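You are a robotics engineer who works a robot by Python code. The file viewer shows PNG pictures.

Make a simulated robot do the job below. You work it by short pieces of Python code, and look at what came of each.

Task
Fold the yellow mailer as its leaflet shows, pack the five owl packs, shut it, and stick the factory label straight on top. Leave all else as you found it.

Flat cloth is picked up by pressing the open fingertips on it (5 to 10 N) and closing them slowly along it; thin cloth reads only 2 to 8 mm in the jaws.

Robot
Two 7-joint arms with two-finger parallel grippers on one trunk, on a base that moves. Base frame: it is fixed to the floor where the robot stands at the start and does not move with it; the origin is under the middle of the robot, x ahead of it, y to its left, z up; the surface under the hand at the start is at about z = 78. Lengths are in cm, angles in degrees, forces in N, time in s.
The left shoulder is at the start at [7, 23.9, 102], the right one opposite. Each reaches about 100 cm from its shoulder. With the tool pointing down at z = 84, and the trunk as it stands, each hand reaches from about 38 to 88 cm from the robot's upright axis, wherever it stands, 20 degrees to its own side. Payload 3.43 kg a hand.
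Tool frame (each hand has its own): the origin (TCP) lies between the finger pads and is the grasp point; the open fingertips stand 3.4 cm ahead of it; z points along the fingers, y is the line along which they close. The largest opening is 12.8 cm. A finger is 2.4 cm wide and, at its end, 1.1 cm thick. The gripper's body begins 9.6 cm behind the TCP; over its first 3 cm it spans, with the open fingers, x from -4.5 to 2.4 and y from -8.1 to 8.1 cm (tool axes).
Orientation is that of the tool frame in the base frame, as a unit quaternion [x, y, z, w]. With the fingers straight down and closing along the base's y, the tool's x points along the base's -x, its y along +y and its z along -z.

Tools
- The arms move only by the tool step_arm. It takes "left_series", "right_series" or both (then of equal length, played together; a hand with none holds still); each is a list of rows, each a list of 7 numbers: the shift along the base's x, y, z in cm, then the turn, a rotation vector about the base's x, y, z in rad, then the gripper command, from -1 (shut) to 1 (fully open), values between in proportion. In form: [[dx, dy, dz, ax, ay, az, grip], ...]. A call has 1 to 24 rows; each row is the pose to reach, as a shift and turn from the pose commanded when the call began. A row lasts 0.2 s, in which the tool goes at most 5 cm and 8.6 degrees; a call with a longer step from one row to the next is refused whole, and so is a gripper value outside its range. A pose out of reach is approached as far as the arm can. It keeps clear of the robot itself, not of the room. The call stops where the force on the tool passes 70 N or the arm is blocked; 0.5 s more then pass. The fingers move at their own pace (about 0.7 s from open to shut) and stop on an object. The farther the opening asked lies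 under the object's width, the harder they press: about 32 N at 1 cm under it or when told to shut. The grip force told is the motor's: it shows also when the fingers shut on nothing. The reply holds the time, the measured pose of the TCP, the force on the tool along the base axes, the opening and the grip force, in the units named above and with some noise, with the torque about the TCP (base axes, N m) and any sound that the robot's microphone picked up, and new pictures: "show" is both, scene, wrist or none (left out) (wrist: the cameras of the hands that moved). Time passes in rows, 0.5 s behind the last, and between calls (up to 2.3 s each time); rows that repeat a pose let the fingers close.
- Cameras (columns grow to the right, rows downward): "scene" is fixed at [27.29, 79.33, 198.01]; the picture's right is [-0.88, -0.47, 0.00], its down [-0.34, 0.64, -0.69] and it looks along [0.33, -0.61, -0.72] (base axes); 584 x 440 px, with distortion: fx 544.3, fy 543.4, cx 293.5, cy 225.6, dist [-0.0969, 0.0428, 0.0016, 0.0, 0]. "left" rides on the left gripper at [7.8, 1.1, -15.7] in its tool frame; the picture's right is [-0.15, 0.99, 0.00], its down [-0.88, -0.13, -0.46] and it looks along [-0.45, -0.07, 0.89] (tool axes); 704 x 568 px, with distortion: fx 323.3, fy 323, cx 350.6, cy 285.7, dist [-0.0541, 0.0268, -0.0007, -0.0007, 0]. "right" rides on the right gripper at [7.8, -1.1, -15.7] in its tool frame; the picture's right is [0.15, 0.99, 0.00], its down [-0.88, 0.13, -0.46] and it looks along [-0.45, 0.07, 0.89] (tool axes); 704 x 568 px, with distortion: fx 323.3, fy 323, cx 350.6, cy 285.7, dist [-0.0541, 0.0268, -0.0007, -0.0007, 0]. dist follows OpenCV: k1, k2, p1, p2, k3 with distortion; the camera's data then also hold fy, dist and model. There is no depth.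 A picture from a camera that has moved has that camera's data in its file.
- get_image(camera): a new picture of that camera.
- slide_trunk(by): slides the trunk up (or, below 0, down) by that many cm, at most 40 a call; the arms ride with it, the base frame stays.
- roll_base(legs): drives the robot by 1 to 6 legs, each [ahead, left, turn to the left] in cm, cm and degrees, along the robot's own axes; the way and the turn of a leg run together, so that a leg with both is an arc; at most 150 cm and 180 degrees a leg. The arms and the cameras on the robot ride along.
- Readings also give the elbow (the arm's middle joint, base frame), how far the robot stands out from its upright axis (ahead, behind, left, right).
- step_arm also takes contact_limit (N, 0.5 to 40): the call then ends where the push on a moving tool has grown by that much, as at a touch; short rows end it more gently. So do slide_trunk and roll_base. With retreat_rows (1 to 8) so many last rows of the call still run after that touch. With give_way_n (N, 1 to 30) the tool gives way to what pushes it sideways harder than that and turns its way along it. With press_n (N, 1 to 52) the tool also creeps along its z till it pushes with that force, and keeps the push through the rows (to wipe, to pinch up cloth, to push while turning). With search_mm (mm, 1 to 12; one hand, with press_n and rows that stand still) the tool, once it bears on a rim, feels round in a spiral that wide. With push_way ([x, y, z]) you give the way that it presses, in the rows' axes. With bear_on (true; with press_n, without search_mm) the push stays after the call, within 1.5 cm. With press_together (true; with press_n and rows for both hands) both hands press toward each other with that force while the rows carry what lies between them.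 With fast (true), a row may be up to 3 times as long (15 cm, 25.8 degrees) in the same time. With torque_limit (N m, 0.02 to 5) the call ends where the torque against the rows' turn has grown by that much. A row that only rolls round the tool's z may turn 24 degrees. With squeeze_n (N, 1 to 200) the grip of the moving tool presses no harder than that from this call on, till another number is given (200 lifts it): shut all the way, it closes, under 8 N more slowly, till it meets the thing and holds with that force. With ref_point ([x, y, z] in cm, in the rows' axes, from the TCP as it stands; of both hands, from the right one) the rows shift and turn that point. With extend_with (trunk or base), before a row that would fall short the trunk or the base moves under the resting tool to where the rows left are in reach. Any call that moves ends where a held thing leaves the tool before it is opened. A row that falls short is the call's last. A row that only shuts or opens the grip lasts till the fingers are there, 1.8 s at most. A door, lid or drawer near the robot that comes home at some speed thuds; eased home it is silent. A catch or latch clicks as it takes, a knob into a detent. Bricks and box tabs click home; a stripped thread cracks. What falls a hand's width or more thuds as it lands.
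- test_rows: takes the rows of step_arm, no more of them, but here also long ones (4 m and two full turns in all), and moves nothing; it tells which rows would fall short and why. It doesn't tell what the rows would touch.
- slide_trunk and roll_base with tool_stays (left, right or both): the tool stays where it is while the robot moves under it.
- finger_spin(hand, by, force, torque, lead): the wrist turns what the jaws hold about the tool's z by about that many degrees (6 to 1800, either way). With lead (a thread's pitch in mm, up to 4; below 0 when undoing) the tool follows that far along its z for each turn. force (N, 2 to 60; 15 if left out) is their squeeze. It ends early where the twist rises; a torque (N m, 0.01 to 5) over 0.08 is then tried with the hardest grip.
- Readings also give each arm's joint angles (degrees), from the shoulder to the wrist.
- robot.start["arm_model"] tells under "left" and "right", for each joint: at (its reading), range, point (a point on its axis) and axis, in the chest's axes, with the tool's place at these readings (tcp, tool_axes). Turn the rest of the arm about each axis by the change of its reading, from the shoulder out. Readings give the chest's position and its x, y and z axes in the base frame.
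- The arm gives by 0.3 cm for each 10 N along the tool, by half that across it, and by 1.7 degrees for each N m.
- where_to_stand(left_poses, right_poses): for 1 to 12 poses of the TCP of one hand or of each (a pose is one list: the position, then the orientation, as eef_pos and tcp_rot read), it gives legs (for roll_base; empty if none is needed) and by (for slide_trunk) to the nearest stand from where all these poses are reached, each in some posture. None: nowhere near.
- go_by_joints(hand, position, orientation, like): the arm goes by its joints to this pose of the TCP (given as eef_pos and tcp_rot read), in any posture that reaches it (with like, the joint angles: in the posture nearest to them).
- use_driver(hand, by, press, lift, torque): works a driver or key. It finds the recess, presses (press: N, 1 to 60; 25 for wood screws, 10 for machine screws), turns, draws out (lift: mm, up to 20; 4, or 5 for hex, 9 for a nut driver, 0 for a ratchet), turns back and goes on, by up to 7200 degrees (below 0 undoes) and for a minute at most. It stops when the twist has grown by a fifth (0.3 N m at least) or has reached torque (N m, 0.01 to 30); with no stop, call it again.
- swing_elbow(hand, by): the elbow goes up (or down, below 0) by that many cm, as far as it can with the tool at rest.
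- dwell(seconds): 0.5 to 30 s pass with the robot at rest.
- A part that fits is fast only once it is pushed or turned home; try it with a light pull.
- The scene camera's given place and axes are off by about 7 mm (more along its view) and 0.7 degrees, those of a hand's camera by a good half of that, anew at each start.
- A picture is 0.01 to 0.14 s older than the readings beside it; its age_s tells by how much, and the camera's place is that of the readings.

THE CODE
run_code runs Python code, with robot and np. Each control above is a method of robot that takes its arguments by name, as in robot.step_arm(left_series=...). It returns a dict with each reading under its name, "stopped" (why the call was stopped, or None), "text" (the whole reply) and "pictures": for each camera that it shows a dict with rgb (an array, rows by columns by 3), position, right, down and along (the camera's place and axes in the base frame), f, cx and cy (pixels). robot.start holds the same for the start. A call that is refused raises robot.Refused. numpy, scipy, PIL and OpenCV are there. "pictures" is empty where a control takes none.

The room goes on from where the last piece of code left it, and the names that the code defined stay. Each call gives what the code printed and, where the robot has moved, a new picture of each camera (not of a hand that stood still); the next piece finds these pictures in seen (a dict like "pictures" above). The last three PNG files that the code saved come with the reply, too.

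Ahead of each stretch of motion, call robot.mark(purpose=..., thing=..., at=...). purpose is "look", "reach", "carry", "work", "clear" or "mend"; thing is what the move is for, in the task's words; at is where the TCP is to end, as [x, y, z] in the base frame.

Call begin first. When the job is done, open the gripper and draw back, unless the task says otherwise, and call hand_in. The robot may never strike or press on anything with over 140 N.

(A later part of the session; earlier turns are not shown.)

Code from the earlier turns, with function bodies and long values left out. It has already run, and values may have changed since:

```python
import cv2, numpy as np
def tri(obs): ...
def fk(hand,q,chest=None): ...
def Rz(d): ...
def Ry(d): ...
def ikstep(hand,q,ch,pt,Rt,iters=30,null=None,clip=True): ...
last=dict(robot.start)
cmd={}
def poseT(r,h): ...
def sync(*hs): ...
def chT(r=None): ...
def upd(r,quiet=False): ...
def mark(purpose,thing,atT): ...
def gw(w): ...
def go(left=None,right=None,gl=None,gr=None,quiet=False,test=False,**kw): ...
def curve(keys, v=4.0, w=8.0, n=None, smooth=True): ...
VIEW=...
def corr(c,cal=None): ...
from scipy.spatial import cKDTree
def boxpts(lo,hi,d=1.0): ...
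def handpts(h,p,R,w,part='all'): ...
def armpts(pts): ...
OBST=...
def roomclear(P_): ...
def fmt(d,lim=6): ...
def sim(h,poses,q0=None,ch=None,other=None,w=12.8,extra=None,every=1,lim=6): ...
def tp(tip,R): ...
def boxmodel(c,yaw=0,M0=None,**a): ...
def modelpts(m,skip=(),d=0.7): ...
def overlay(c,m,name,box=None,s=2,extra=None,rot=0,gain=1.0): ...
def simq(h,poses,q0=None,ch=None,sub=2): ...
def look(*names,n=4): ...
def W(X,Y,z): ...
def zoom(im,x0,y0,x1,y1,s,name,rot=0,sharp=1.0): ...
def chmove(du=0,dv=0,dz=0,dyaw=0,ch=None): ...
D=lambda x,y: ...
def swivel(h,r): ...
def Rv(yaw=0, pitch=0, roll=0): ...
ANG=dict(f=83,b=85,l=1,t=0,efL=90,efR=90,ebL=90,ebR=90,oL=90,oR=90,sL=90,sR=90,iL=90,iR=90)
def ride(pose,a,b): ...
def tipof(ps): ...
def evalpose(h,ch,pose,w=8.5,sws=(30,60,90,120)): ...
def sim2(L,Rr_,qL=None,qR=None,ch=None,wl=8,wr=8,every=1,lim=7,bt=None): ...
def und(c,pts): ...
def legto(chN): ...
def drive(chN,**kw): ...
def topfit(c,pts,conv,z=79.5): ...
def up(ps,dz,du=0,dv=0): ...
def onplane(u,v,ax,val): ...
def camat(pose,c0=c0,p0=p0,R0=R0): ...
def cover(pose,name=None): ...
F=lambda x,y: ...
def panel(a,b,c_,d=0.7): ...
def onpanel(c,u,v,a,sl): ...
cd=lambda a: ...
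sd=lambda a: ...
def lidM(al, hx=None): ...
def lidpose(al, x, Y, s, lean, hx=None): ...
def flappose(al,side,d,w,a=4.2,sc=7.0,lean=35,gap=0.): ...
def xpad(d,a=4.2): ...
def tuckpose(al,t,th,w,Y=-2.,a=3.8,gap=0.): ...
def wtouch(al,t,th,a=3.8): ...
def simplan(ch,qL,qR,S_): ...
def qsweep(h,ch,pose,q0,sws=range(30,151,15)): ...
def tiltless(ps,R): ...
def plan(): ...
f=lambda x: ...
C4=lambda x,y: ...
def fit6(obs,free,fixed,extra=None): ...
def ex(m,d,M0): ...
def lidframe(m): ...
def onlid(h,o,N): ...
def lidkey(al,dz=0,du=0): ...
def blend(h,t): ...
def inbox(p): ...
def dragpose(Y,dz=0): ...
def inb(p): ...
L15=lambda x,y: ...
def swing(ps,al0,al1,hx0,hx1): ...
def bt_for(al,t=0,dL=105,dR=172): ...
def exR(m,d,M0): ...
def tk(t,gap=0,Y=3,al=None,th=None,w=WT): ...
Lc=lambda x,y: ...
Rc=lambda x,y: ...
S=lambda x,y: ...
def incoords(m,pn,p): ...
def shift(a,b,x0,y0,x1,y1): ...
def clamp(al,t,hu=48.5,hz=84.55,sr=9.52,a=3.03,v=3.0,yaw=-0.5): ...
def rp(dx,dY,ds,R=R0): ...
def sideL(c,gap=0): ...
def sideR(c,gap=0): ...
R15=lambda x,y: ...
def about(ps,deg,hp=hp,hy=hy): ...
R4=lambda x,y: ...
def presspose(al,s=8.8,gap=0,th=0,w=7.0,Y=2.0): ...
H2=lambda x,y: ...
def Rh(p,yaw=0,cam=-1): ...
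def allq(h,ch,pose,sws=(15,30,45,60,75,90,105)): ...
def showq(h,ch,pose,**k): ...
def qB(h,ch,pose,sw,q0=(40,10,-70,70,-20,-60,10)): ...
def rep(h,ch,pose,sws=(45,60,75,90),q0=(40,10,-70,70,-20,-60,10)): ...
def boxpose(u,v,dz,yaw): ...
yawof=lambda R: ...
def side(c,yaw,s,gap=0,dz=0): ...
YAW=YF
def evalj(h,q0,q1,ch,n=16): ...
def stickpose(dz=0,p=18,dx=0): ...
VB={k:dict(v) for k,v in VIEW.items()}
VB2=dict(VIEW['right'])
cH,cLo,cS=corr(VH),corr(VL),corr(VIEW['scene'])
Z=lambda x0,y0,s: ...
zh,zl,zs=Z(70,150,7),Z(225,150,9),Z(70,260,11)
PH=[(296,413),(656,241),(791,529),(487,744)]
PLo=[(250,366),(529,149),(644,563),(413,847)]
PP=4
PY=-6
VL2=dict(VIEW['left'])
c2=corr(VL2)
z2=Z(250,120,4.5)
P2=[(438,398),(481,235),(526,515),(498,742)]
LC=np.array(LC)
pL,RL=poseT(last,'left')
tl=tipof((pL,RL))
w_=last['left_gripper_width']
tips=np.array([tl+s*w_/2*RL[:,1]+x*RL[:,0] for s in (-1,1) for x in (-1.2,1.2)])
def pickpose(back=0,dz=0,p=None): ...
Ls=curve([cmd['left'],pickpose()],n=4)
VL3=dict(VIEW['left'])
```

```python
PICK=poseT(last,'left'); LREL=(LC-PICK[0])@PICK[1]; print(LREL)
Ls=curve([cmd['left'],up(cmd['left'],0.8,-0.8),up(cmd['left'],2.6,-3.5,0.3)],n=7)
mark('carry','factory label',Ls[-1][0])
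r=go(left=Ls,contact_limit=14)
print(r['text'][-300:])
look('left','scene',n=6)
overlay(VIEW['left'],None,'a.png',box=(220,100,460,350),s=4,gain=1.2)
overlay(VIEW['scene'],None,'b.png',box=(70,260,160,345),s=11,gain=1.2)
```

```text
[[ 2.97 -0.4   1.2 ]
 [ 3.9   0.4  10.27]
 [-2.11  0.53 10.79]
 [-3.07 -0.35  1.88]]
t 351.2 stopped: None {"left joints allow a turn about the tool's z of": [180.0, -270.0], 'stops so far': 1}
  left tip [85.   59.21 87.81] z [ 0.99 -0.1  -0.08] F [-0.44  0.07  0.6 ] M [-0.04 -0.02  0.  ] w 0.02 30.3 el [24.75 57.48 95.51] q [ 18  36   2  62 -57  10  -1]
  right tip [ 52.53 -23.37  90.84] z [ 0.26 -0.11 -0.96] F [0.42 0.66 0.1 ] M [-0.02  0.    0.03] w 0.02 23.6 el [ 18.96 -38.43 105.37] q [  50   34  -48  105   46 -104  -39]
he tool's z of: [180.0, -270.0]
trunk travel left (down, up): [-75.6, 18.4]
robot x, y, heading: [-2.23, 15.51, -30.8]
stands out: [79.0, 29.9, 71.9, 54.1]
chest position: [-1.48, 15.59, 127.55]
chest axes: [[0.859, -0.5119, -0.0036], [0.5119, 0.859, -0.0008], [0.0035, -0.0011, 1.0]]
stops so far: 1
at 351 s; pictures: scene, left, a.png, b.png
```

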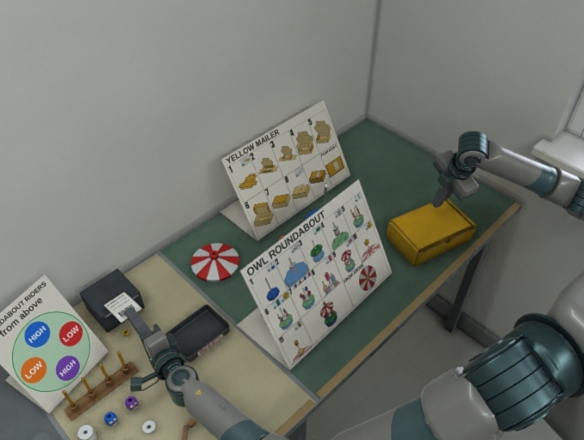

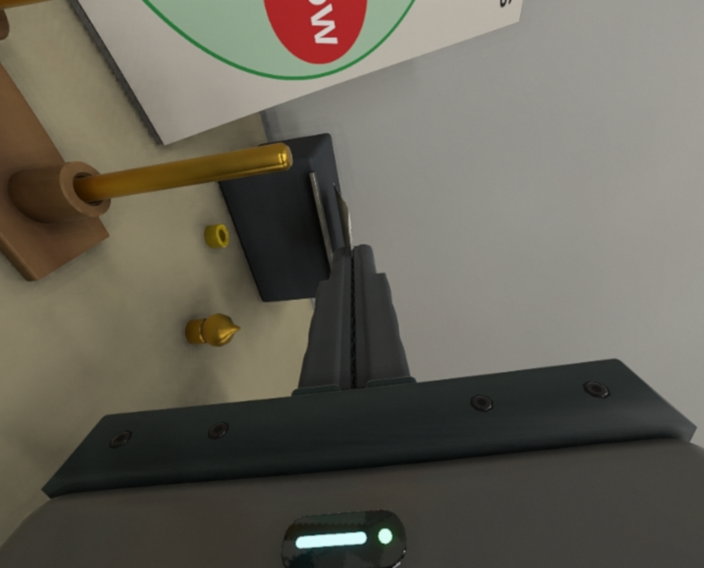

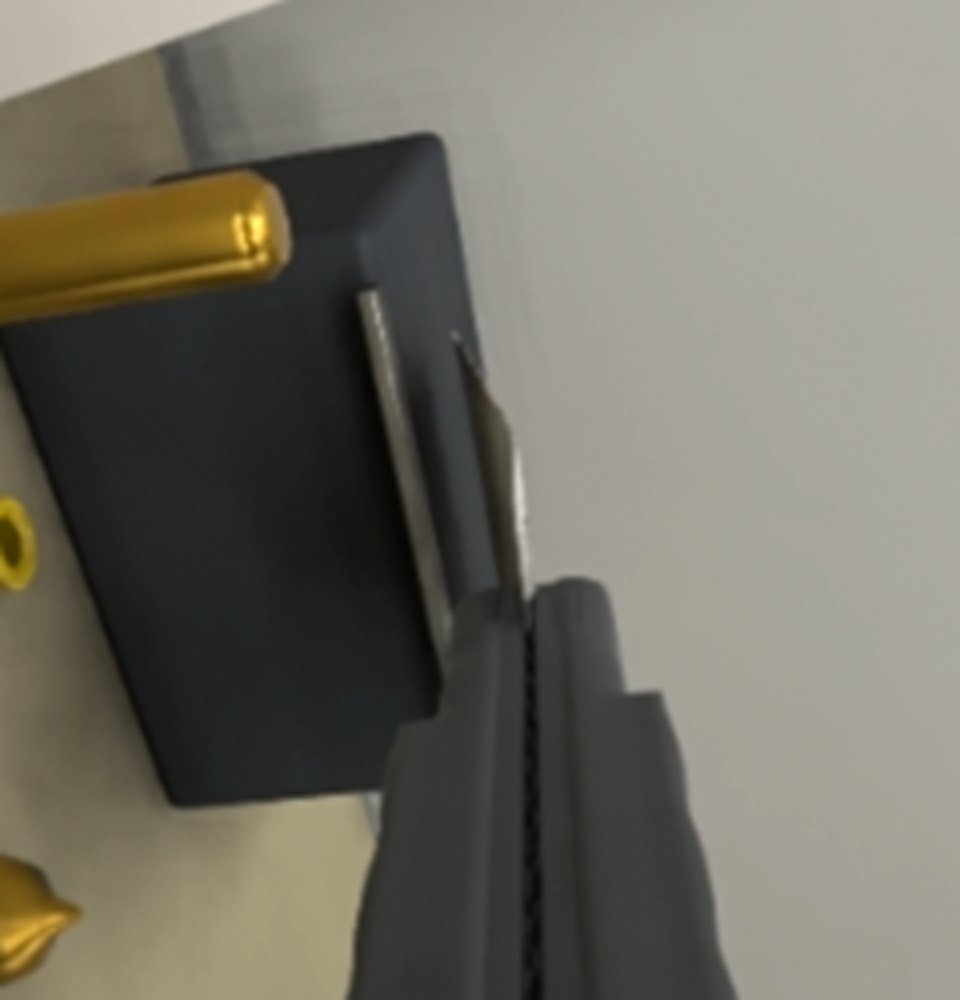

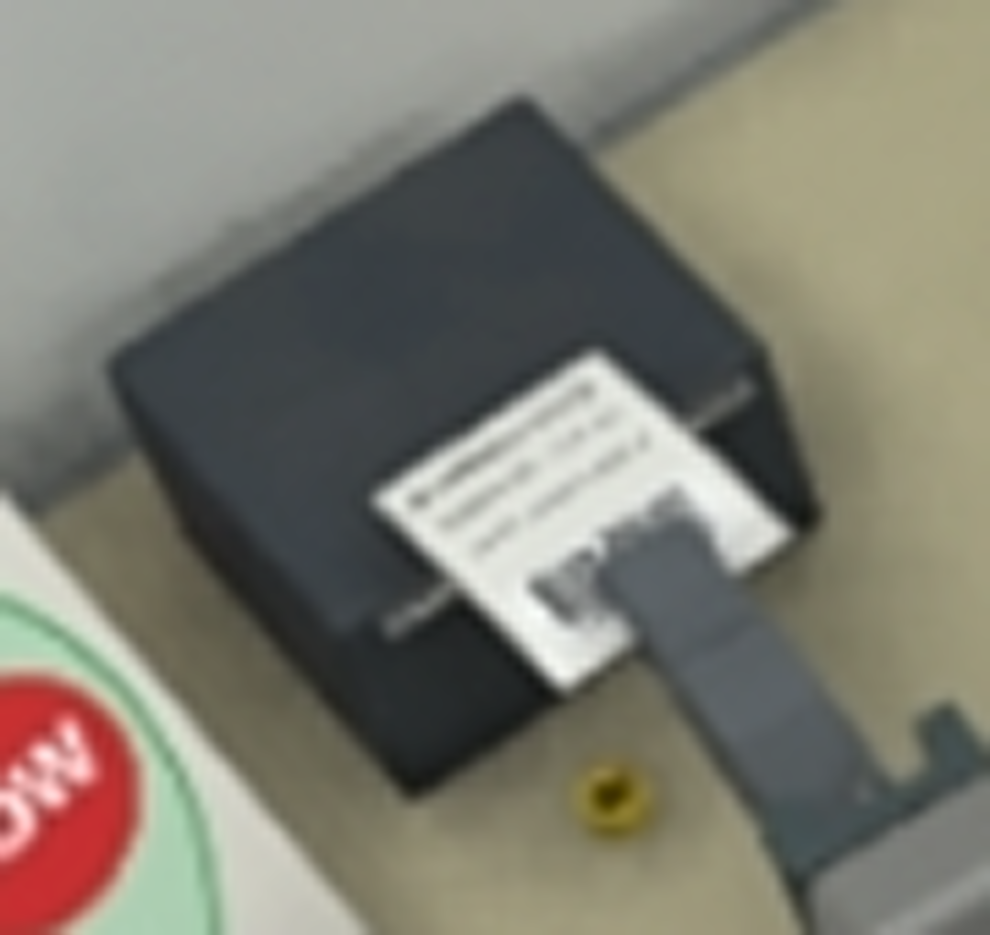

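```python
# box pose from the views taken when it stood free
VIEW['r1']=VB['right']; VIEW['r2']=VB2; VIEW['l1']=VB['left']
zoom(np.clip(VB2['rgb']*1.4,0,255).astype(np.uint8),285,70,535,385,3.2,'a.png',sharp=0.3)
chS=chmove(dz=12)
def stickpose(dz=0,p=18,dx=0,dy=0,dyaw=0): return tp(W(-2.4+dx,-2.05-0.14+dy,6.4+dz),Rz(YAW+dyaw)@Ry(p-PP)@Rh(PP,PY,1))
K=[up(cmd['left'],12),tp((78,57,106.5),Rh(9,-6,1)),tp((69,46,113),Rh(16,-10,1)),tp((62,28,115),Rh(22,-18,1)),tp((56,8,113),Rh(22,-24,1)),tp((50.5,-13,104),Rh(18,-25,1)),stickpose(7.5,14)]
Ls=curve(K,v=4.5,w=7); print(len(Ls))
sim('left',Ls+[stickpose(2,14)],ch=chS,w=0.1,every=2,lim=9)
print(tipof(up(cmd['right'],12)))
```

```text
25
0 tip [ 83.28  58.95 101.68] el [ 23.  61. 109.] q [ 14  42  -5  69 -56   3   8]  {}
2 tip [ 77.17  56.5  107.18] el [ 21.  72. 122.] q [ 13  67 -32  93 -37 -23  18]  {}
4 tip [ 71.98  50.82 111.28] el [ 21.  75. 128.] q [ 16  76 -40 111 -22 -35   9]  {}
6 tip [ 67.69  43.43 113.52] el [ 22.  74. 128.] q [ 22  76 -44 124  -9 -45  -3]  {}
8 tip [ 64.44  35.19 114.7 ] el [ 25.  72. 125.] q [ 28  69 -47 132  -1 -56 -14]  {}
10 tip [ 61.57  26.72 114.99] el [ 29.  67. 120.] q [ 34  58 -51 137   2 -68 -22]  {}
12 tip [ 58.94  18.25 114.43] el [ 32.  60. 115.] q [ 37  46 -56 138  -2 -79 -26]  {}
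14 tip [ 56.5    9.77 113.28] el [ 34.  51. 111.] q [ 38  33 -61 135  -7 -85 -29]  {}
16 tip [ 54.2    1.52 111.37] el [ 34.  43. 108.] q [ 38  22 -67 129 -16 -87 -29]  {}
18 tip [ 52.11  -6.28 108.02] el [ 32.  36. 106.] q [ 36  12 -72 118 -24 -85 -27]  {}
20 tip [ 50.38 -13.58 103.58] el [ 30.  30. 104.] q [ 34   4 -76 105 -32 -80 -22]  {}
22 tip [ 49.2  -19.62  97.59] el [ 26.  24. 104.] q [ 31  -5 -79  87 -41 -74 -11]  {}
24 tip [ 48.59 -23.44  92.15] el [ 24.  20. 104.] q [ 30 -12 -81  69 -49 -69   0]  {}
25 tip [ 48.59 -23.44  86.65] el [ 22.  18. 104.] q [ 29 -14 -83  57 -53 -64  10]  {'table': 6.1}
[ 52.65 -23.39 102.83]
at 351 s; pictures: a.png
```

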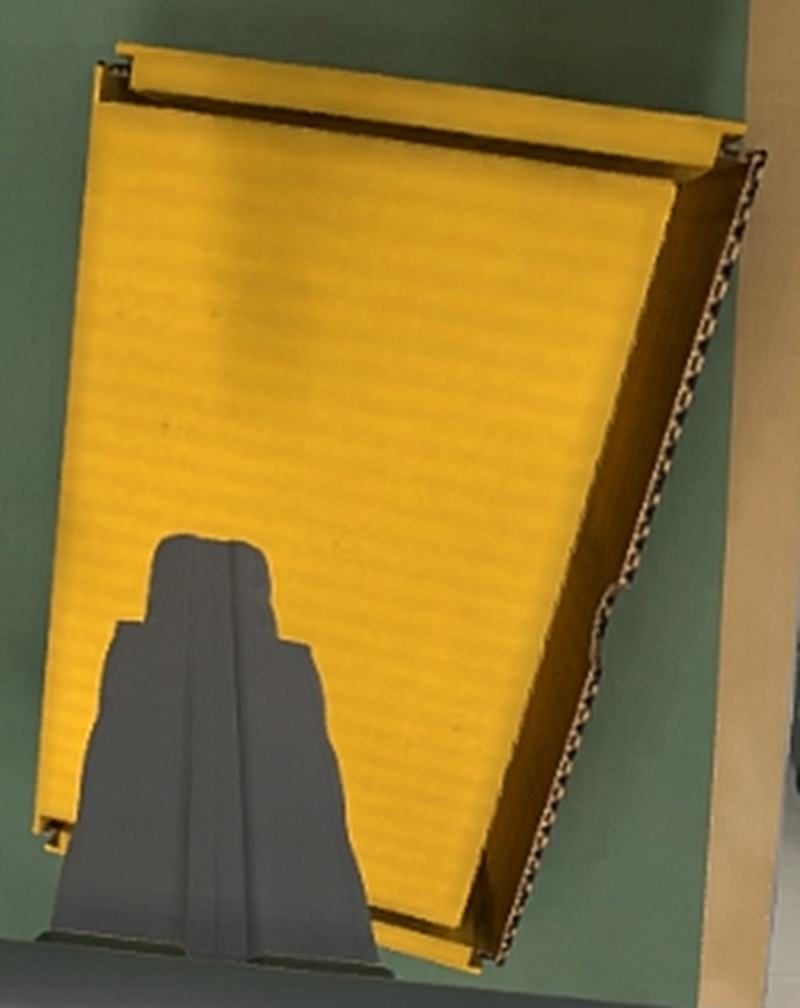

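```python
za,zb=Z(285,70,3.2),Z(335,95,4.6)
obs=[('r2','back',3,za(100,66)),('r2','lid',0,za(102,100)),('r2','lid',3,za(673,183)),('r2','lid',2,za(456,924)),('r2','back',2,za(38,829)),('r2','oR',2,za(118,47)),('r2','oR',3,za(744,128)),('r2','front',8,za(760,153)),('r2','front',2,za(500,963)),('r2','oL',3,za(478,968)),('r2','oL',2,za(47,848)),
('r1','back',3,zb(162,94)),('r1','lid',3,zb(651,197)),('r1','lid',2,zb(464,884)),('r1','oR',2,zb(177,76)),('r1','oR',3,zb(706,152)),('r1','front',8,zb(717,173)),('r1','front',2,zb(503,916)),('r1','oL',3,zb(484,924))]
mB,dB,MB=fit6(obs,dict(u=51.5,v=-22,z=78.25,yaw=-16,l=95,f=84,b=85),{**ANG,'dL':90,'t':85,'dR':95})
print(mB['lid'],180-dB['l']-dB['b'])
mark('carry','factory label',up(cmd['left'],12)[0])
r=upd(robot.slide_trunk(by=12)); sync(); print(chT()[0])
```

```text
{'u': 51.59, 'v': -21.98, 'z': 77.85, 'yaw': -15.5, 'l': 94.93, 'f': 84.38, 'b': 85.6} res [ 1.2  0.3 -0.4  1.   0.6  0.6  0.1  0.6  0.4  0.9  0.8 -0.9  0.3 -0.8  0.7  0.8  0.2  0.4  0.5  0.8  0.6 -0.3 -0.5 -0.6 -1.7 -0.3 -1.2 -1.3 -0.4 -0.8 -1.7
 -0.8 -1.1 -0.1 -0.7 -0.6 -0.8 -0.3] []
[[ 55.87 -33.29  84.1 ]
 [ 61.08 -14.5   84.1 ]
 [ 48.61 -11.04  83.98]
 [ 43.4  -29.83  83.98]] -0.5357136099535609
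t 353.3 stopped: None {'stops so far': 1}
  left tip [84.96 59.17 99.87] z [ 0.99 -0.1  -0.08] F [ 0.9  -0.87 -0.7 ] M [-0.03  0.02  0.01] w 0.02 31.4 el [ 24.98  57.19 106.88] q [ 18  35   4  62 -60  11   1]
  right tip [ 52.58 -23.42 102.89] z [ 0.26 -0.11 -0.96] F [-0.85  0.36 -0.9 ] M [-0.01 -0.   -0.06] w 0.02 23.6 el [ 18.94 -38.51 117.53] q [  50   34  -48  105   46 -104  -39]
[ -5.96  14.44 139.61]
at 353 s; pictures: scene, right, left
```

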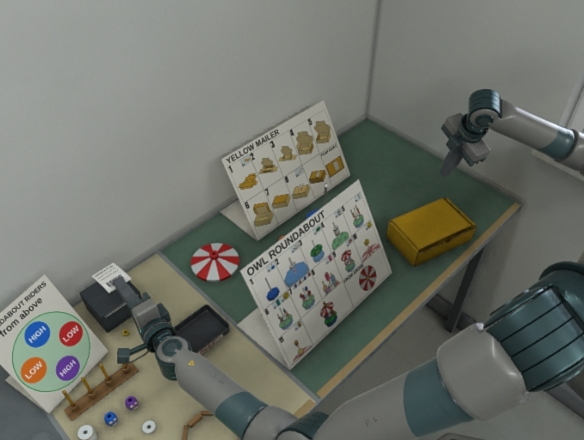

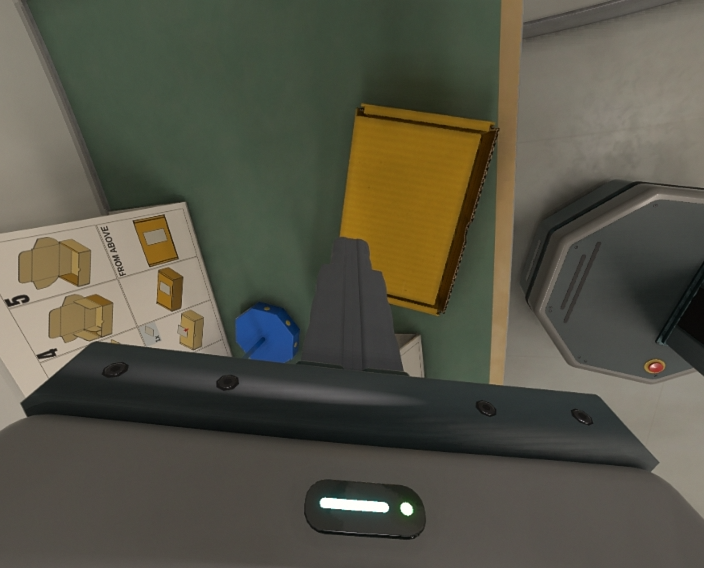

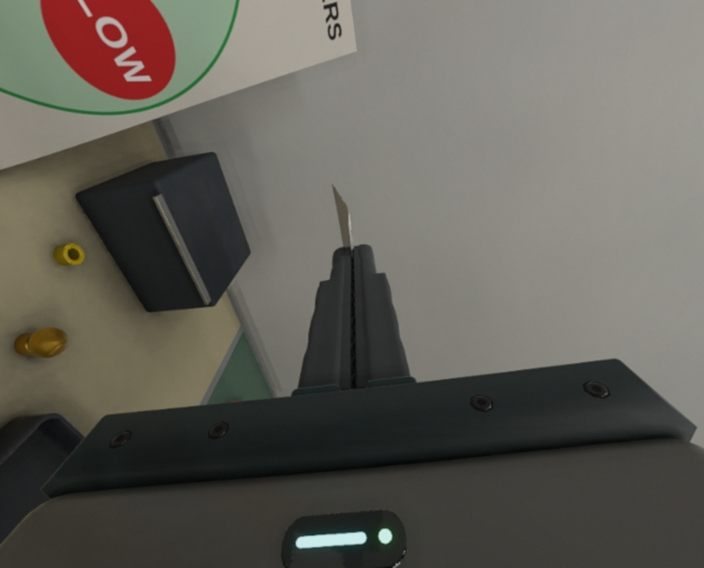

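```python
CB=np.array([51.52,-22.05,78.22]); YAW=-15.6
closed=boxmodel(CB,YAW,**{**ANG,'l':95,'b':85,'f':85,'dR':95,'dL':90,'t':85}); BT=cKDTree(modelpts(closed))
def stickpose(dz=0,p=14,dx=0,dy=0,dyaw=0): return tp(W(-2.2+dx,-2.19+dy,6.38+dz),Rz(YAW+dyaw)@Ry(p-PP)@Rh(PP,PY,1))
K=[cmd['left'],tp((78,57,106.5),Rh(9,-6,1)),tp((69,46,112.5),Rh(16,-10,1)),tp((61.5,28,114),Rh(22,-18,1)),tp((54.5,9,111),Rh(22,-24,1)),tp((49.8,-9,101.5),Rh(18,-25,1)),tp((48.7,-19,93.8),Rh(15,-23,1)),stickpose(5.2)]
Ls=curve(K,v=4.75,w=7); print(len(Ls))
LPT=np.array([[x+0.1*(z-3.4),-0.02*(z-3.4)**2,z] for x in (-3,0,3) for z in (4,6,8,10.7)])
Rp=np.concatenate([handpts('right',*poseT(last,'right'),0)]); RTree=cKDTree(Rp)
print('label to leaflet %.1f, to right hand %.1f, to box %.1f'%tuple(min(T_.query(LPT@R.T+p)[0].min() for p,R in Ls) for T_ in (OBST['owlleaf'],RTree,BT)), Ls[-1][1][:,1])
sim2(Ls,None,wl=0.1,wr=0.1,every=3,lim=8)
t=go(left=Ls,test=True)
```

```text
24
label to leaflet 4.1, to right hand 7.4, to box 2.5 [ 0.23 -0.07  0.97]
0  L tip [ 83.3  59.  101.6] el [ 23.  62. 110.] q [ 14  42  -6  69 -59   2  12]  {}
   pair 38.1
3  L tip [ 74.1  53.5 109.5] el [ 21.  74. 127.] q [ 15  74 -40 104 -30 -30  16]  {}
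   pair 40.8
6  L tip [ 67.1  42.3 113.1] el [ 22.  74. 128.] q [ 23  75 -47 125 -10 -47  -3]  {}
   pair 40.9
9  L tip [ 62.   29.3 114. ] el [ 28.  69. 122.] q [ 32  62 -52 136   0 -64 -18]  {}
   pair 39.6
12  L tip [ 57.1  16.5 112.7] el [ 32.  58. 114.] q [ 35  43 -59 139  -6 -80 -25]  {}
   pair 30.7
15  L tip [ 52.9   3.8 109.2] el [ 33.  46. 107.] q [ 34  25 -68 131 -19 -85 -28]  {}
   pair 19.2
18  L tip [ 50.   -7.6 102.4] el [ 29.  36. 103.] q [ 31  11 -75 113 -33 -80 -22]  {}
   pair 10.8
21  L tip [ 48.7 -18.3  94.4] el [ 25.  26. 102.] q [ 28  -4 -79  84 -46 -71  -9]  {}
   pair 8.2
23  L tip [ 48.8 -23.6  89.8] el [ 22.  19. 104.] q [ 28 -13 -80  63 -52 -66   4]  {'box': 4.2}
   pair 11.7
test: left hand would fall short: row 24 (row 24: the arm would meet the robot's body; short by 2.6 cm and 1.0 degrees; another posture of the arm reaches the last pose; with extend_with the robot looks for a place from which the rows are in reach)
at 353 s; pictures: scene
```

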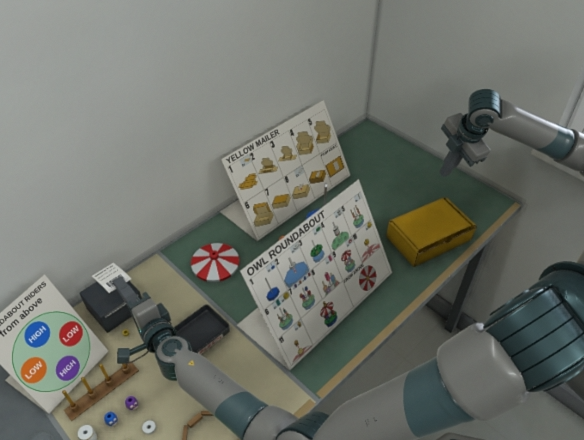

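```python
def mkpath(x):
    K=[cmd['left'],tp((78+x[0],57,106.5+x[1]),Rh(9+x[2],-6+x[3],1)),tp((69+x[4],46,112.5+x[5]),Rh(16+x[6],-10+x[7],1)),tp((61.5+x[8],28,114+x[9]),Rh(22+x[10],-18+x[11],1)),tp((54.5+x[12],9,111+x[13]),Rh(22+x[14],-24+x[15],1)),tp((49.8+x[16],-9,101.5+x[17]),Rh(18+x[18],-25+x[19],1)),tp((48.7,-19,93.8),Rh(15,-23,1)),stickpose(5.2)]
    return curve(K,n=24)
def fin(x):
    P_=mkpath(x); els,qs,es=simq('left',P_+[stickpose(1.5)],sub=1); return els[-1],qs,es
x0=np.zeros(20); e0,qs,es=fin(x0); print(e0,np.round(qs[-1]))
nm=['u','z','pitch','yaw']*4+['u','z','pitch','yaw']
for i in range(20):
    x=x0.copy(); x[i]=5; e,qs,es=fin(x); print(i//4,nm[i],'d elbow u %.2f'%(e[0]-e0[0]),end=' | ')
```

```text
[ 21.49  17.84 104.04] [ 28. -15. -82.  54. -55. -63.  11.]
0 u d elbow u 1.44 | 0 z d elbow u 0.38 | 0 pitch d elbow u 1.16 | 0 yaw d elbow u -0.01 | 1 u d elbow u 0.76 | 1 z d elbow u -0.05 | 1 pitch d elbow u 0.33 | 1 yaw d elbow u -0.04 | 2 u d elbow u 0.11 | 2 z d elbow u 0.21 | 2 pitch d elbow u 0.22 | 2 yaw d elbow u 0.04 | 3 u d elbow u -0.08 | 3 z d elbow u 0.64 | 3 pitch d elbow u 0.46 | 3 yaw d elbow u 0.33 | 4 u d elbow u -0.19 | 4 z d elbow u 0.33 | 4 pitch d elbow u 0.22 | 4 yaw d elbow u 0.32 |
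at 353 s; pictures: none, as the robot has not moved
```

```python
K=[cmd['left'],tp((83,56,108),Rh(17,-6,1)),tp((76,45,114),Rh(25,-10,1)),tp((65,28,116),Rh(30,-15,1)),tp((55.5,9,113),Rh(30,-19,1)),tp((50,-9,103.5),Rh(24,-20,1)),tp((48.7,-19,94.5),Rh(17,-21,1)),stickpose(5.2)]
Ls=curve(K,n=24); print('max step',max(np.linalg.norm(a[0]-b[0]) for a,b in zip([cmd['left']]+Ls,Ls)))
print('label to leaflet %.1f, to right hand %.1f, to box %.1f'%tuple(min(T_.query(LPT@R.T+p)[0].min() for p,R in Ls) for T_ in (OBST['owlleaf'],RTree,BT)))
sim2(Ls+[stickpose(1.5),stickpose(2.5,14,-6)],None,wl=0.1,wr=0.1,every=4,lim=8)
t=go(left=curve(K,n=21)+[stickpose(1.5),stickpose(2.2,14,-3),stickpose(4,14,-8)],test=True)
```

```text
max step 4.647486280817327
label to leaflet 4.8, to right hand 6.5, to box 2.5
0  L tip [ 84.7  58.7 102.2] el [ 25.  64. 112.] q [ 18  48 -17  69 -58  -2  19]  {}
   pair 38.5
4  L tip [ 77.6  47.5 113.3] el [ 28.  72. 134.] q [ 64  74 -83 106   7 -35  -6]  {}
   pair 40.7
8  L tip [ 67.4  32.  115.9] el [ 33.  69. 133.] q [ 69  67 -84 129  15 -62 -10]  {}
   pair 39.9
12  L tip [ 58.4  15.6 114.5] el [ 42.  56. 127.] q [ 68  44 -87 137  10 -90  -4]  {}
   pair 28.2
16  L tip [ 52.1  -0.8 108.8] el [ 44.  38. 120.] q [  62   18  -94  125   -3 -102    0]  {}
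   pair 13.2
20  L tip [ 48.9 -15.3  98.1] el [ 38.  24. 113.] q [  53   -1 -103   95  -18  -93    8]  {}
   pair 6.8
24  L tip [ 48.8 -23.6  86.1] el [ 28.  15. 109.] q [  42  -17 -110   54  -30  -75   25]  {'table': 5.5, 'box': 0.5}
   pair 15.2
25  L tip [ 43.  -22.   87.1] el [ 28.  17. 108.] q [  40  -14 -111   66  -31  -85   22]  {'table': 7.9, 'box': 1.8}
   pair 16.5
test: left hand would fall short: row 22 (row 22: the arm would meet the robot's body; short by 1.1 cm and 0.0 degrees; another posture of the arm reaches the last pose; with extend_with the robot looks for a place from which the rows are in reach)
at 353 s; pictures: scene
```

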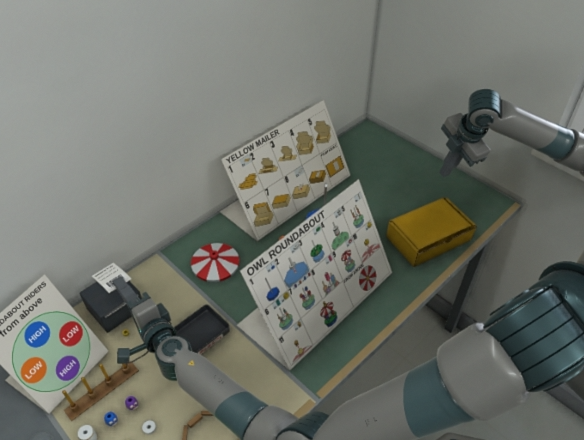

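```python
ch=chT(); chN=chmove(dyaw=-11)
qL=np.array(last['left_joint angles']); qR=np.array(last['right_joint angles'])
for a in (-5,-11):
    c_=chmove(dyaw=a); p,R,pts,_=fk('left',qL,c_); A=np.concatenate([handpts('left',p,R,0),armpts(pts),LPT@R.T+p]); print(a,p+3.4*R[:,2],fmt(roomclear(A),12))
q=qR
for a in np.linspace(0,-11,5): q,e,pts=ikstep('right',q,chmove(dyaw=a),*cmd['right'])
print('right',np.round(q),pts[3],fmt(roomclear(armpts(pts)),14)); qR2=q
P0=ride(cmd['left'],ch,chN)
K=[P0,tp((87,38,108),Rh(14,-16,1)),tp((76,28,115),Rh(24,-18,1)),tp((61,10,114),Rh(26,-21,1)),tp((51,-9,103.5),Rh(21,-22,1)),tp((48.7,-19,94.5),Rh(16,-22,1)),stickpose(5.2)]
Ls=curve(K,v=4.5,w=7); print(len(Ls))
print('label to leaflet %.1f, to right hand %.1f, to box %.1f'%tuple(min(T_.query(LPT@R.T+p)[0].min() for p,R in Ls) for T_ in (OBST['owlleaf'],RTree,BT)))
sim2(Ls+[stickpose(1.5),stickpose(2.5,14,-6)],[cmd['right']],qL=qL,qR=qR2,ch=chN,wl=0.1,wr=0.1,every=3,lim=8)
```

```text
-5 [ 88.38  51.11 100.15] {'back': 9.8, 'owlleaf': 10.8}
-11 [ 91.7   41.05 100.15] {'back': 6.3, 'owlleaf': 3.8}
right [  56.   20.  -54.   94.   43. -102.  -45.] [ 17.22 -35.6  118.12] {'wall': 13.8, 'sill': 12.9}
23
label to leaflet 3.2, to right hand 6.5, to box 2.5
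0  L tip [ 90.9  40.6 101.9] el [ 33.  56. 111.] q [ 16  45 -12  69 -59  -1  16]  {'owlleaf': 2.9}
   R tip [ 52.6 -23.4 102.9] el [ 17. -36. 118.] q [  56   20  -54   94   43 -102  -45]  {}
   pair 37.7
3  L tip [ 84.   35.6 110.9] el [ 37.  66. 129.] q [ 42  74 -64 101 -11 -33   5]  {'owlleaf': 6.0}
   pair 40.1
6  L tip [ 75.3  27.3 115. ] el [ 38.  65. 131.] q [ 51  74 -68 121   8 -53  -9]  {}
   pair 40.1
9  L tip [ 66.6  17.5 114.6] el [ 42.  60. 127.] q [ 51  63 -69 134   5 -74  -9]  {}
   pair 32.3
12  L tip [ 59.1   7.  113.4] el [ 45.  48. 120.] q [ 51  44 -74 137  -2 -94 -10]  {}
   pair 21.0
15  L tip [ 53.4  -3.1 107.8] el [ 44.  37. 113.] q [  47   27  -82  128  -17 -100   -9]  {}
   pair 11.9
18  L tip [ 49.8 -12.9 100.4] el [ 39.  28. 109.] q [ 43  14 -88 109 -28 -96  -3]  {}
   pair 7.9
21  L tip [ 48.7 -22.   91.5] el [ 33.  19. 106.] q [ 39   0 -92  79 -36 -85   9]  {'box': 5.9}
   pair 10.2
24  L tip [ 43.  -22.   87.1] el [ 29.  18. 104.] q [ 34  -4 -95  73 -41 -86  14]  {'table': 7.9, 'box': 1.8}
   pair 16.5
at 353 s; pictures: none, as the robot has not moved
```

```python
L1=curve([cmd['left'],tp((81.5,56.5,107.5),Rh(14,-5,1)),tp((73,48,114),Rh(22,-6,1))],v=4.2,w=7); print(len(L1))
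qL1=sim('left',L1,w=0.1,every=2,lim=10)
for a in (-5,-11):
    c_=chmove(dyaw=a); p,R,pts,_=fk('left',qL1,c_); A=np.concatenate([handpts('left',p,R,0),armpts(pts),LPT@R.T+p]); print(a,p+3.4*R[:,2],fmt(roomclear(A),12))
def part2(P0): return curve([P0,tp((67,18,115),Rh(26,-19,1)),tp((57,3,112),Rh(25,-21,1)),tp((50.5,-10,103),Rh(20,-22,1)),tp((48.7,-19,94.5),Rh(16,-22,1)),stickpose(5.2)],v=4.3,w=7)
Ls=part2(ride(L1[-1],ch,chN)); print(len(Ls))
print('label to leaflet %.1f, to right hand %.1f, to box %.1f'%tuple(min(T_.query(LPT@R.T+p)[0].min() for p,R in Ls) for T_ in (OBST['owlleaf'],RTree,BT)))
sim2(Ls+[stickpose(1.5),stickpose(2.5,14,-6)],[cmd['right']],qL=qL1,qR=qR2,ch=chN,wl=0.1,wr=0.1,every=3,lim=8)
go(left=L1,test=True)
```

```text
7
0 tip [ 84.39  58.8  101.74] el [ 24.  62. 111.] q [ 17  44 -10  68 -59   1  15]  {}
2 tip [ 81.29  56.32 107.78] el [ 26.  72. 126.] q [ 36  69 -57  89 -25 -24  15]  {}
4 tip [ 76.86  52.03 112.07] el [ 25.  74. 131.] q [ 45  76 -66 105  -6 -35   2]  {}
6 tip [ 73.  48. 114.] el [ 25.  74. 132.] q [ 48  77 -67 115   3 -44  -4]  {}
-5 [ 75.62  40.99 114.  ] {'owlleaf': 9.9}
-11 [ 77.95  32.32 114.  ] {'owlleaf': 9.1}
18
label to leaflet 3.5, to right hand 6.4, to box 2.5
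0  L tip [ 76.5  30.5 114.4] el [ 36.  67. 132.] q [ 49  77 -67 118   4 -48  -6]  {}
   R tip [ 52.6 -23.4 102.9] el [ 17. -36. 118.] q [  56   20  -54   94   43 -102  -45]  {}
   pair 40.4
3  L tip [ 68.7  20.3 115. ] el [ 40.  62. 128.] q [ 52  66 -68 131   7 -70  -9]  {}
   pair 35.3
6  L tip [ 61.3   9.8 113.9] el [ 45.  51. 122.] q [ 52  49 -72 137   0 -90 -10]  {}
   pair 23.8
9  L tip [ 54.9  -0.6 110.3] el [ 45.  39. 115.] q [  49   31  -79  132  -12 -101  -10]  {}
   pair 14.2
12  L tip [ 50.5  -9.9 103. ] el [ 41.  30. 110.] q [ 45  18 -87 116 -25 -98  -5]  {}
   pair 8.0
15  L tip [ 48.7 -19.   94.5] el [ 35.  22. 107.] q [ 41   5 -92  90 -33 -89   4]  {}
   pair 7.9
18  L tip [ 48.8 -23.6  86.1] el [ 30.  17. 106.] q [ 37  -5 -94  65 -39 -79  18]  {'table': 5.5, 'box': 0.5}
   pair 15.1
19  L tip [ 43.  -22.   87.1] el [ 29.  18. 104.] q [ 34  -4 -96  73 -41 -87  14]  {'table': 7.9, 'box': 1.8}
   pair 16.5
test: every row is in reach
at 353 s; pictures: scene
```

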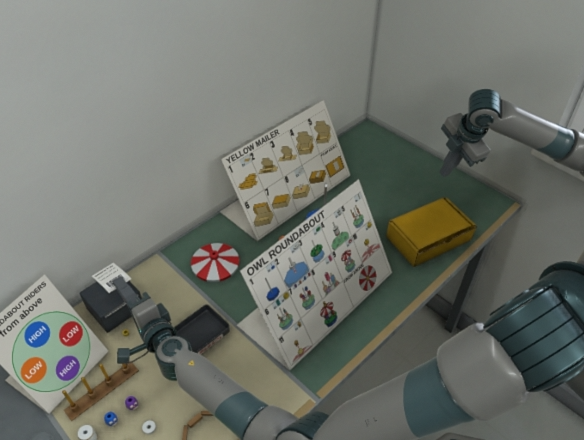

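```python
mark('carry','factory label',stickpose(5.2)[0])
r=go(left=L1)
q=np.array(last['left_joint angles']); assert not r['stopped'] and q[5]<-20
c_=chmove(dyaw=-11); p,R,pts,_=fk('left',q,c_); dmin=min(roomclear(np.concatenate([handpts('left',p,R,0),armpts(pts)])).values()); print(dmin); assert dmin>6
r=upd(robot.roll_base(legs=[[0,0,-11]],tool_stays='right')); sync(); print(chT()[0],yawof(chT()[1]))
Ls=part2(cmd['left'])
RTree=cKDTree(handpts('right',*poseT(last,'right'),0))
print('label to leaflet %.1f, to right hand %.1f, to box %.1f'%tuple(min(T_.query(LPT@R.T+p)[0].min() for p,R in Ls) for T_ in (OBST['owlleaf'],RTree,BT)))
sim2(Ls,None,wl=0.1,wr=0.1,every=4,lim=8)
t=go(left=Ls+[stickpose(1.3),stickpose(2.2,14,-3),stickpose(4,14,-8)],test=True)
```

```text
t 355.9 stopped: None {"left joints allow a turn about the tool's z of": [180.0, -360.0], 'stops so far': 1}
  left tip [ 73.03  48.1  113.83] z [ 0.92 -0.1  -0.37] F [0.6  0.09 0.3 ] M [-0.01 -0.01  0.02] w 0.02 30.9 el [ 24.02  73.78 130.5 ] q [ 36  76 -53 116   4 -44  -9]
  right tip [ 52.61 -23.29 102.9 ] z [ 0.26 -0.11 -0.96] F [-0.23 -0.28 -0.3 ] M [-0.02 -0.02 -0.03] w 0.02 23.7 el [ 18.94 -38.51 117.53] q [  50   34  -48  105   46 -104  -39]
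9.209724086376252
t 358.2 stopped: None {'stops so far': 1}
  left tip [ 77.89  32.35 113.89] z [ 0.89 -0.27 -0.37] F [0.17 0.47 0.6 ] M [ 0.01  0.01 -0.03] w 0.02 31.2 el [ 34.73  66.98 130.7 ] q [ 36  76 -53 116   4 -44  -9]
  right tip [ 52.72 -23.28 102.73] z [ 0.26 -0.11 -0.96] F [-0.36 -0.53  0.1 ] M [-0.02  0.    0.05] w 0.02 23.9 el [ 17.07 -35.64 117.99] q [  56   20  -54   95   44 -102  -44]
[ -6.01  14.44 139.62] -24.1963453710539
label to leaflet 3.5, to right hand 6.2, to box 2.5
0  L tip [ 76.4  30.5 114.3] el [ 36.  67. 130.] q [ 37  75 -54 118   6 -48 -11]  {}
   pair 40.3
4  L tip [ 66.2  16.8 115. ] el [ 41.  58. 123.] q [ 43  59 -57 134   6 -78 -17]  {}
   pair 31.2
8  L tip [ 56.9   2.8 111.9] el [ 43.  43. 113.] q [ 43  35 -67 135  -9 -98 -19]  {}
   pair 17.0
12  L tip [ 50.5  -9.9 103. ] el [ 37.  31. 107.] q [ 38  17 -79 116 -29 -95 -13]  {}
   pair 7.8
16  L tip [ 48.7 -22.   91.5] el [ 31.  20. 104.] q [ 34   0 -85  79 -42 -81   4]  {'box': 5.9}
   pair 10.6
17  L tip [ 48.8 -23.6  89.8] el [ 30.  19. 105.] q [ 34  -3 -85  72 -43 -78   8]  {'box': 4.2}
   pair 12.0
test: every row is in reach
at 358 s; pictures: scene, left
```

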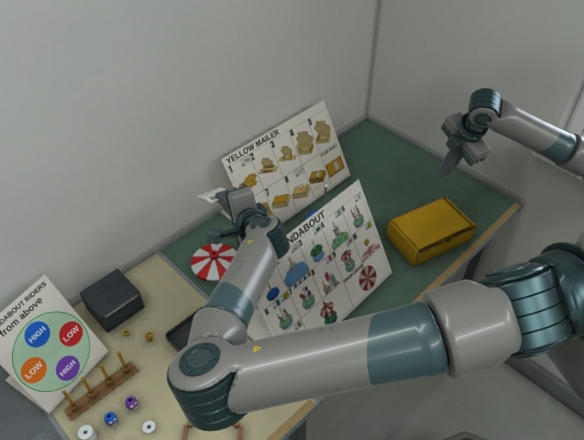

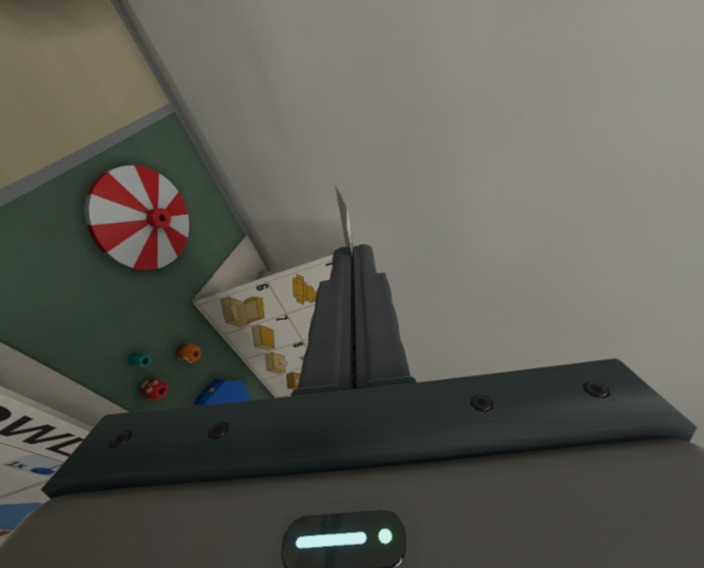

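```python
Ls=curve([cmd['left'],tp((67,18,115.5),Rh(24,-19,1)),tp((56,2.5,113.5),Rh(23,-21,1)),tp((49.8,-10.5,104),Rh(19,-22,1)),tp((48.5,-19,94.5),Rh(16,-22,1)),stickpose(5.0)],v=4.1,w=7)
dl=tuple(min(T_.query(LPT@R.T+p)[0].min() for p,R in Ls) for T_ in (OBST['owlleaf'],RTree,BT)); print(len(Ls),dl)
t=go(left=Ls+[stickpose(1.3),stickpose(2.2,14,-3),stickpose(4,14,-8)],test=True); assert 'short' not in t and min(dl[:2])>4
r=go(left=Ls)
look('left','right','scene',n=6)
overlay(VIEW['right'],None,'r.png',box=(310,80,560,340),s=4,gain=1.3)
overlay(VIEW['left'],None,'l.png',s=1.5,gain=1.3)
overlay(VIEW['scene'],None,'s.png',box=(380,180,500,290),s=8,gain=1.4)
```

```text
20 (np.float64(5.2939310170290375), np.float64(5.567510150694511), np.float64(2.3169567046296367))
test: every row is in reach
t 363.6 stopped: None {"left joints allow a turn about the tool's z of": [220.0, -120.0], 'stops so far': 1}
  left tip [ 48.84 -23.47  89.61] z [ 0.9  -0.36 -0.24] F [-0.03  0.1   0.9 ] M [ 0.    0.   -0.01] w 0.02 31.2 el [ 29.81  18.97 104.22] q [ 34  -2 -86  74 -43 -79   8]
  right tip [ 52.57 -23.44 102.74] z [ 0.26 -0.11 -0.96] F [ 0.17 -1.2   0.5 ] M [0.02 0.01 0.01] w 0.02 23.4 el [ 17.15 -35.8  118.21] q [  56   20  -54   95   44 -102  -44]
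at 364 s; pictures: scene, left, r.png, l.png, s.png
```

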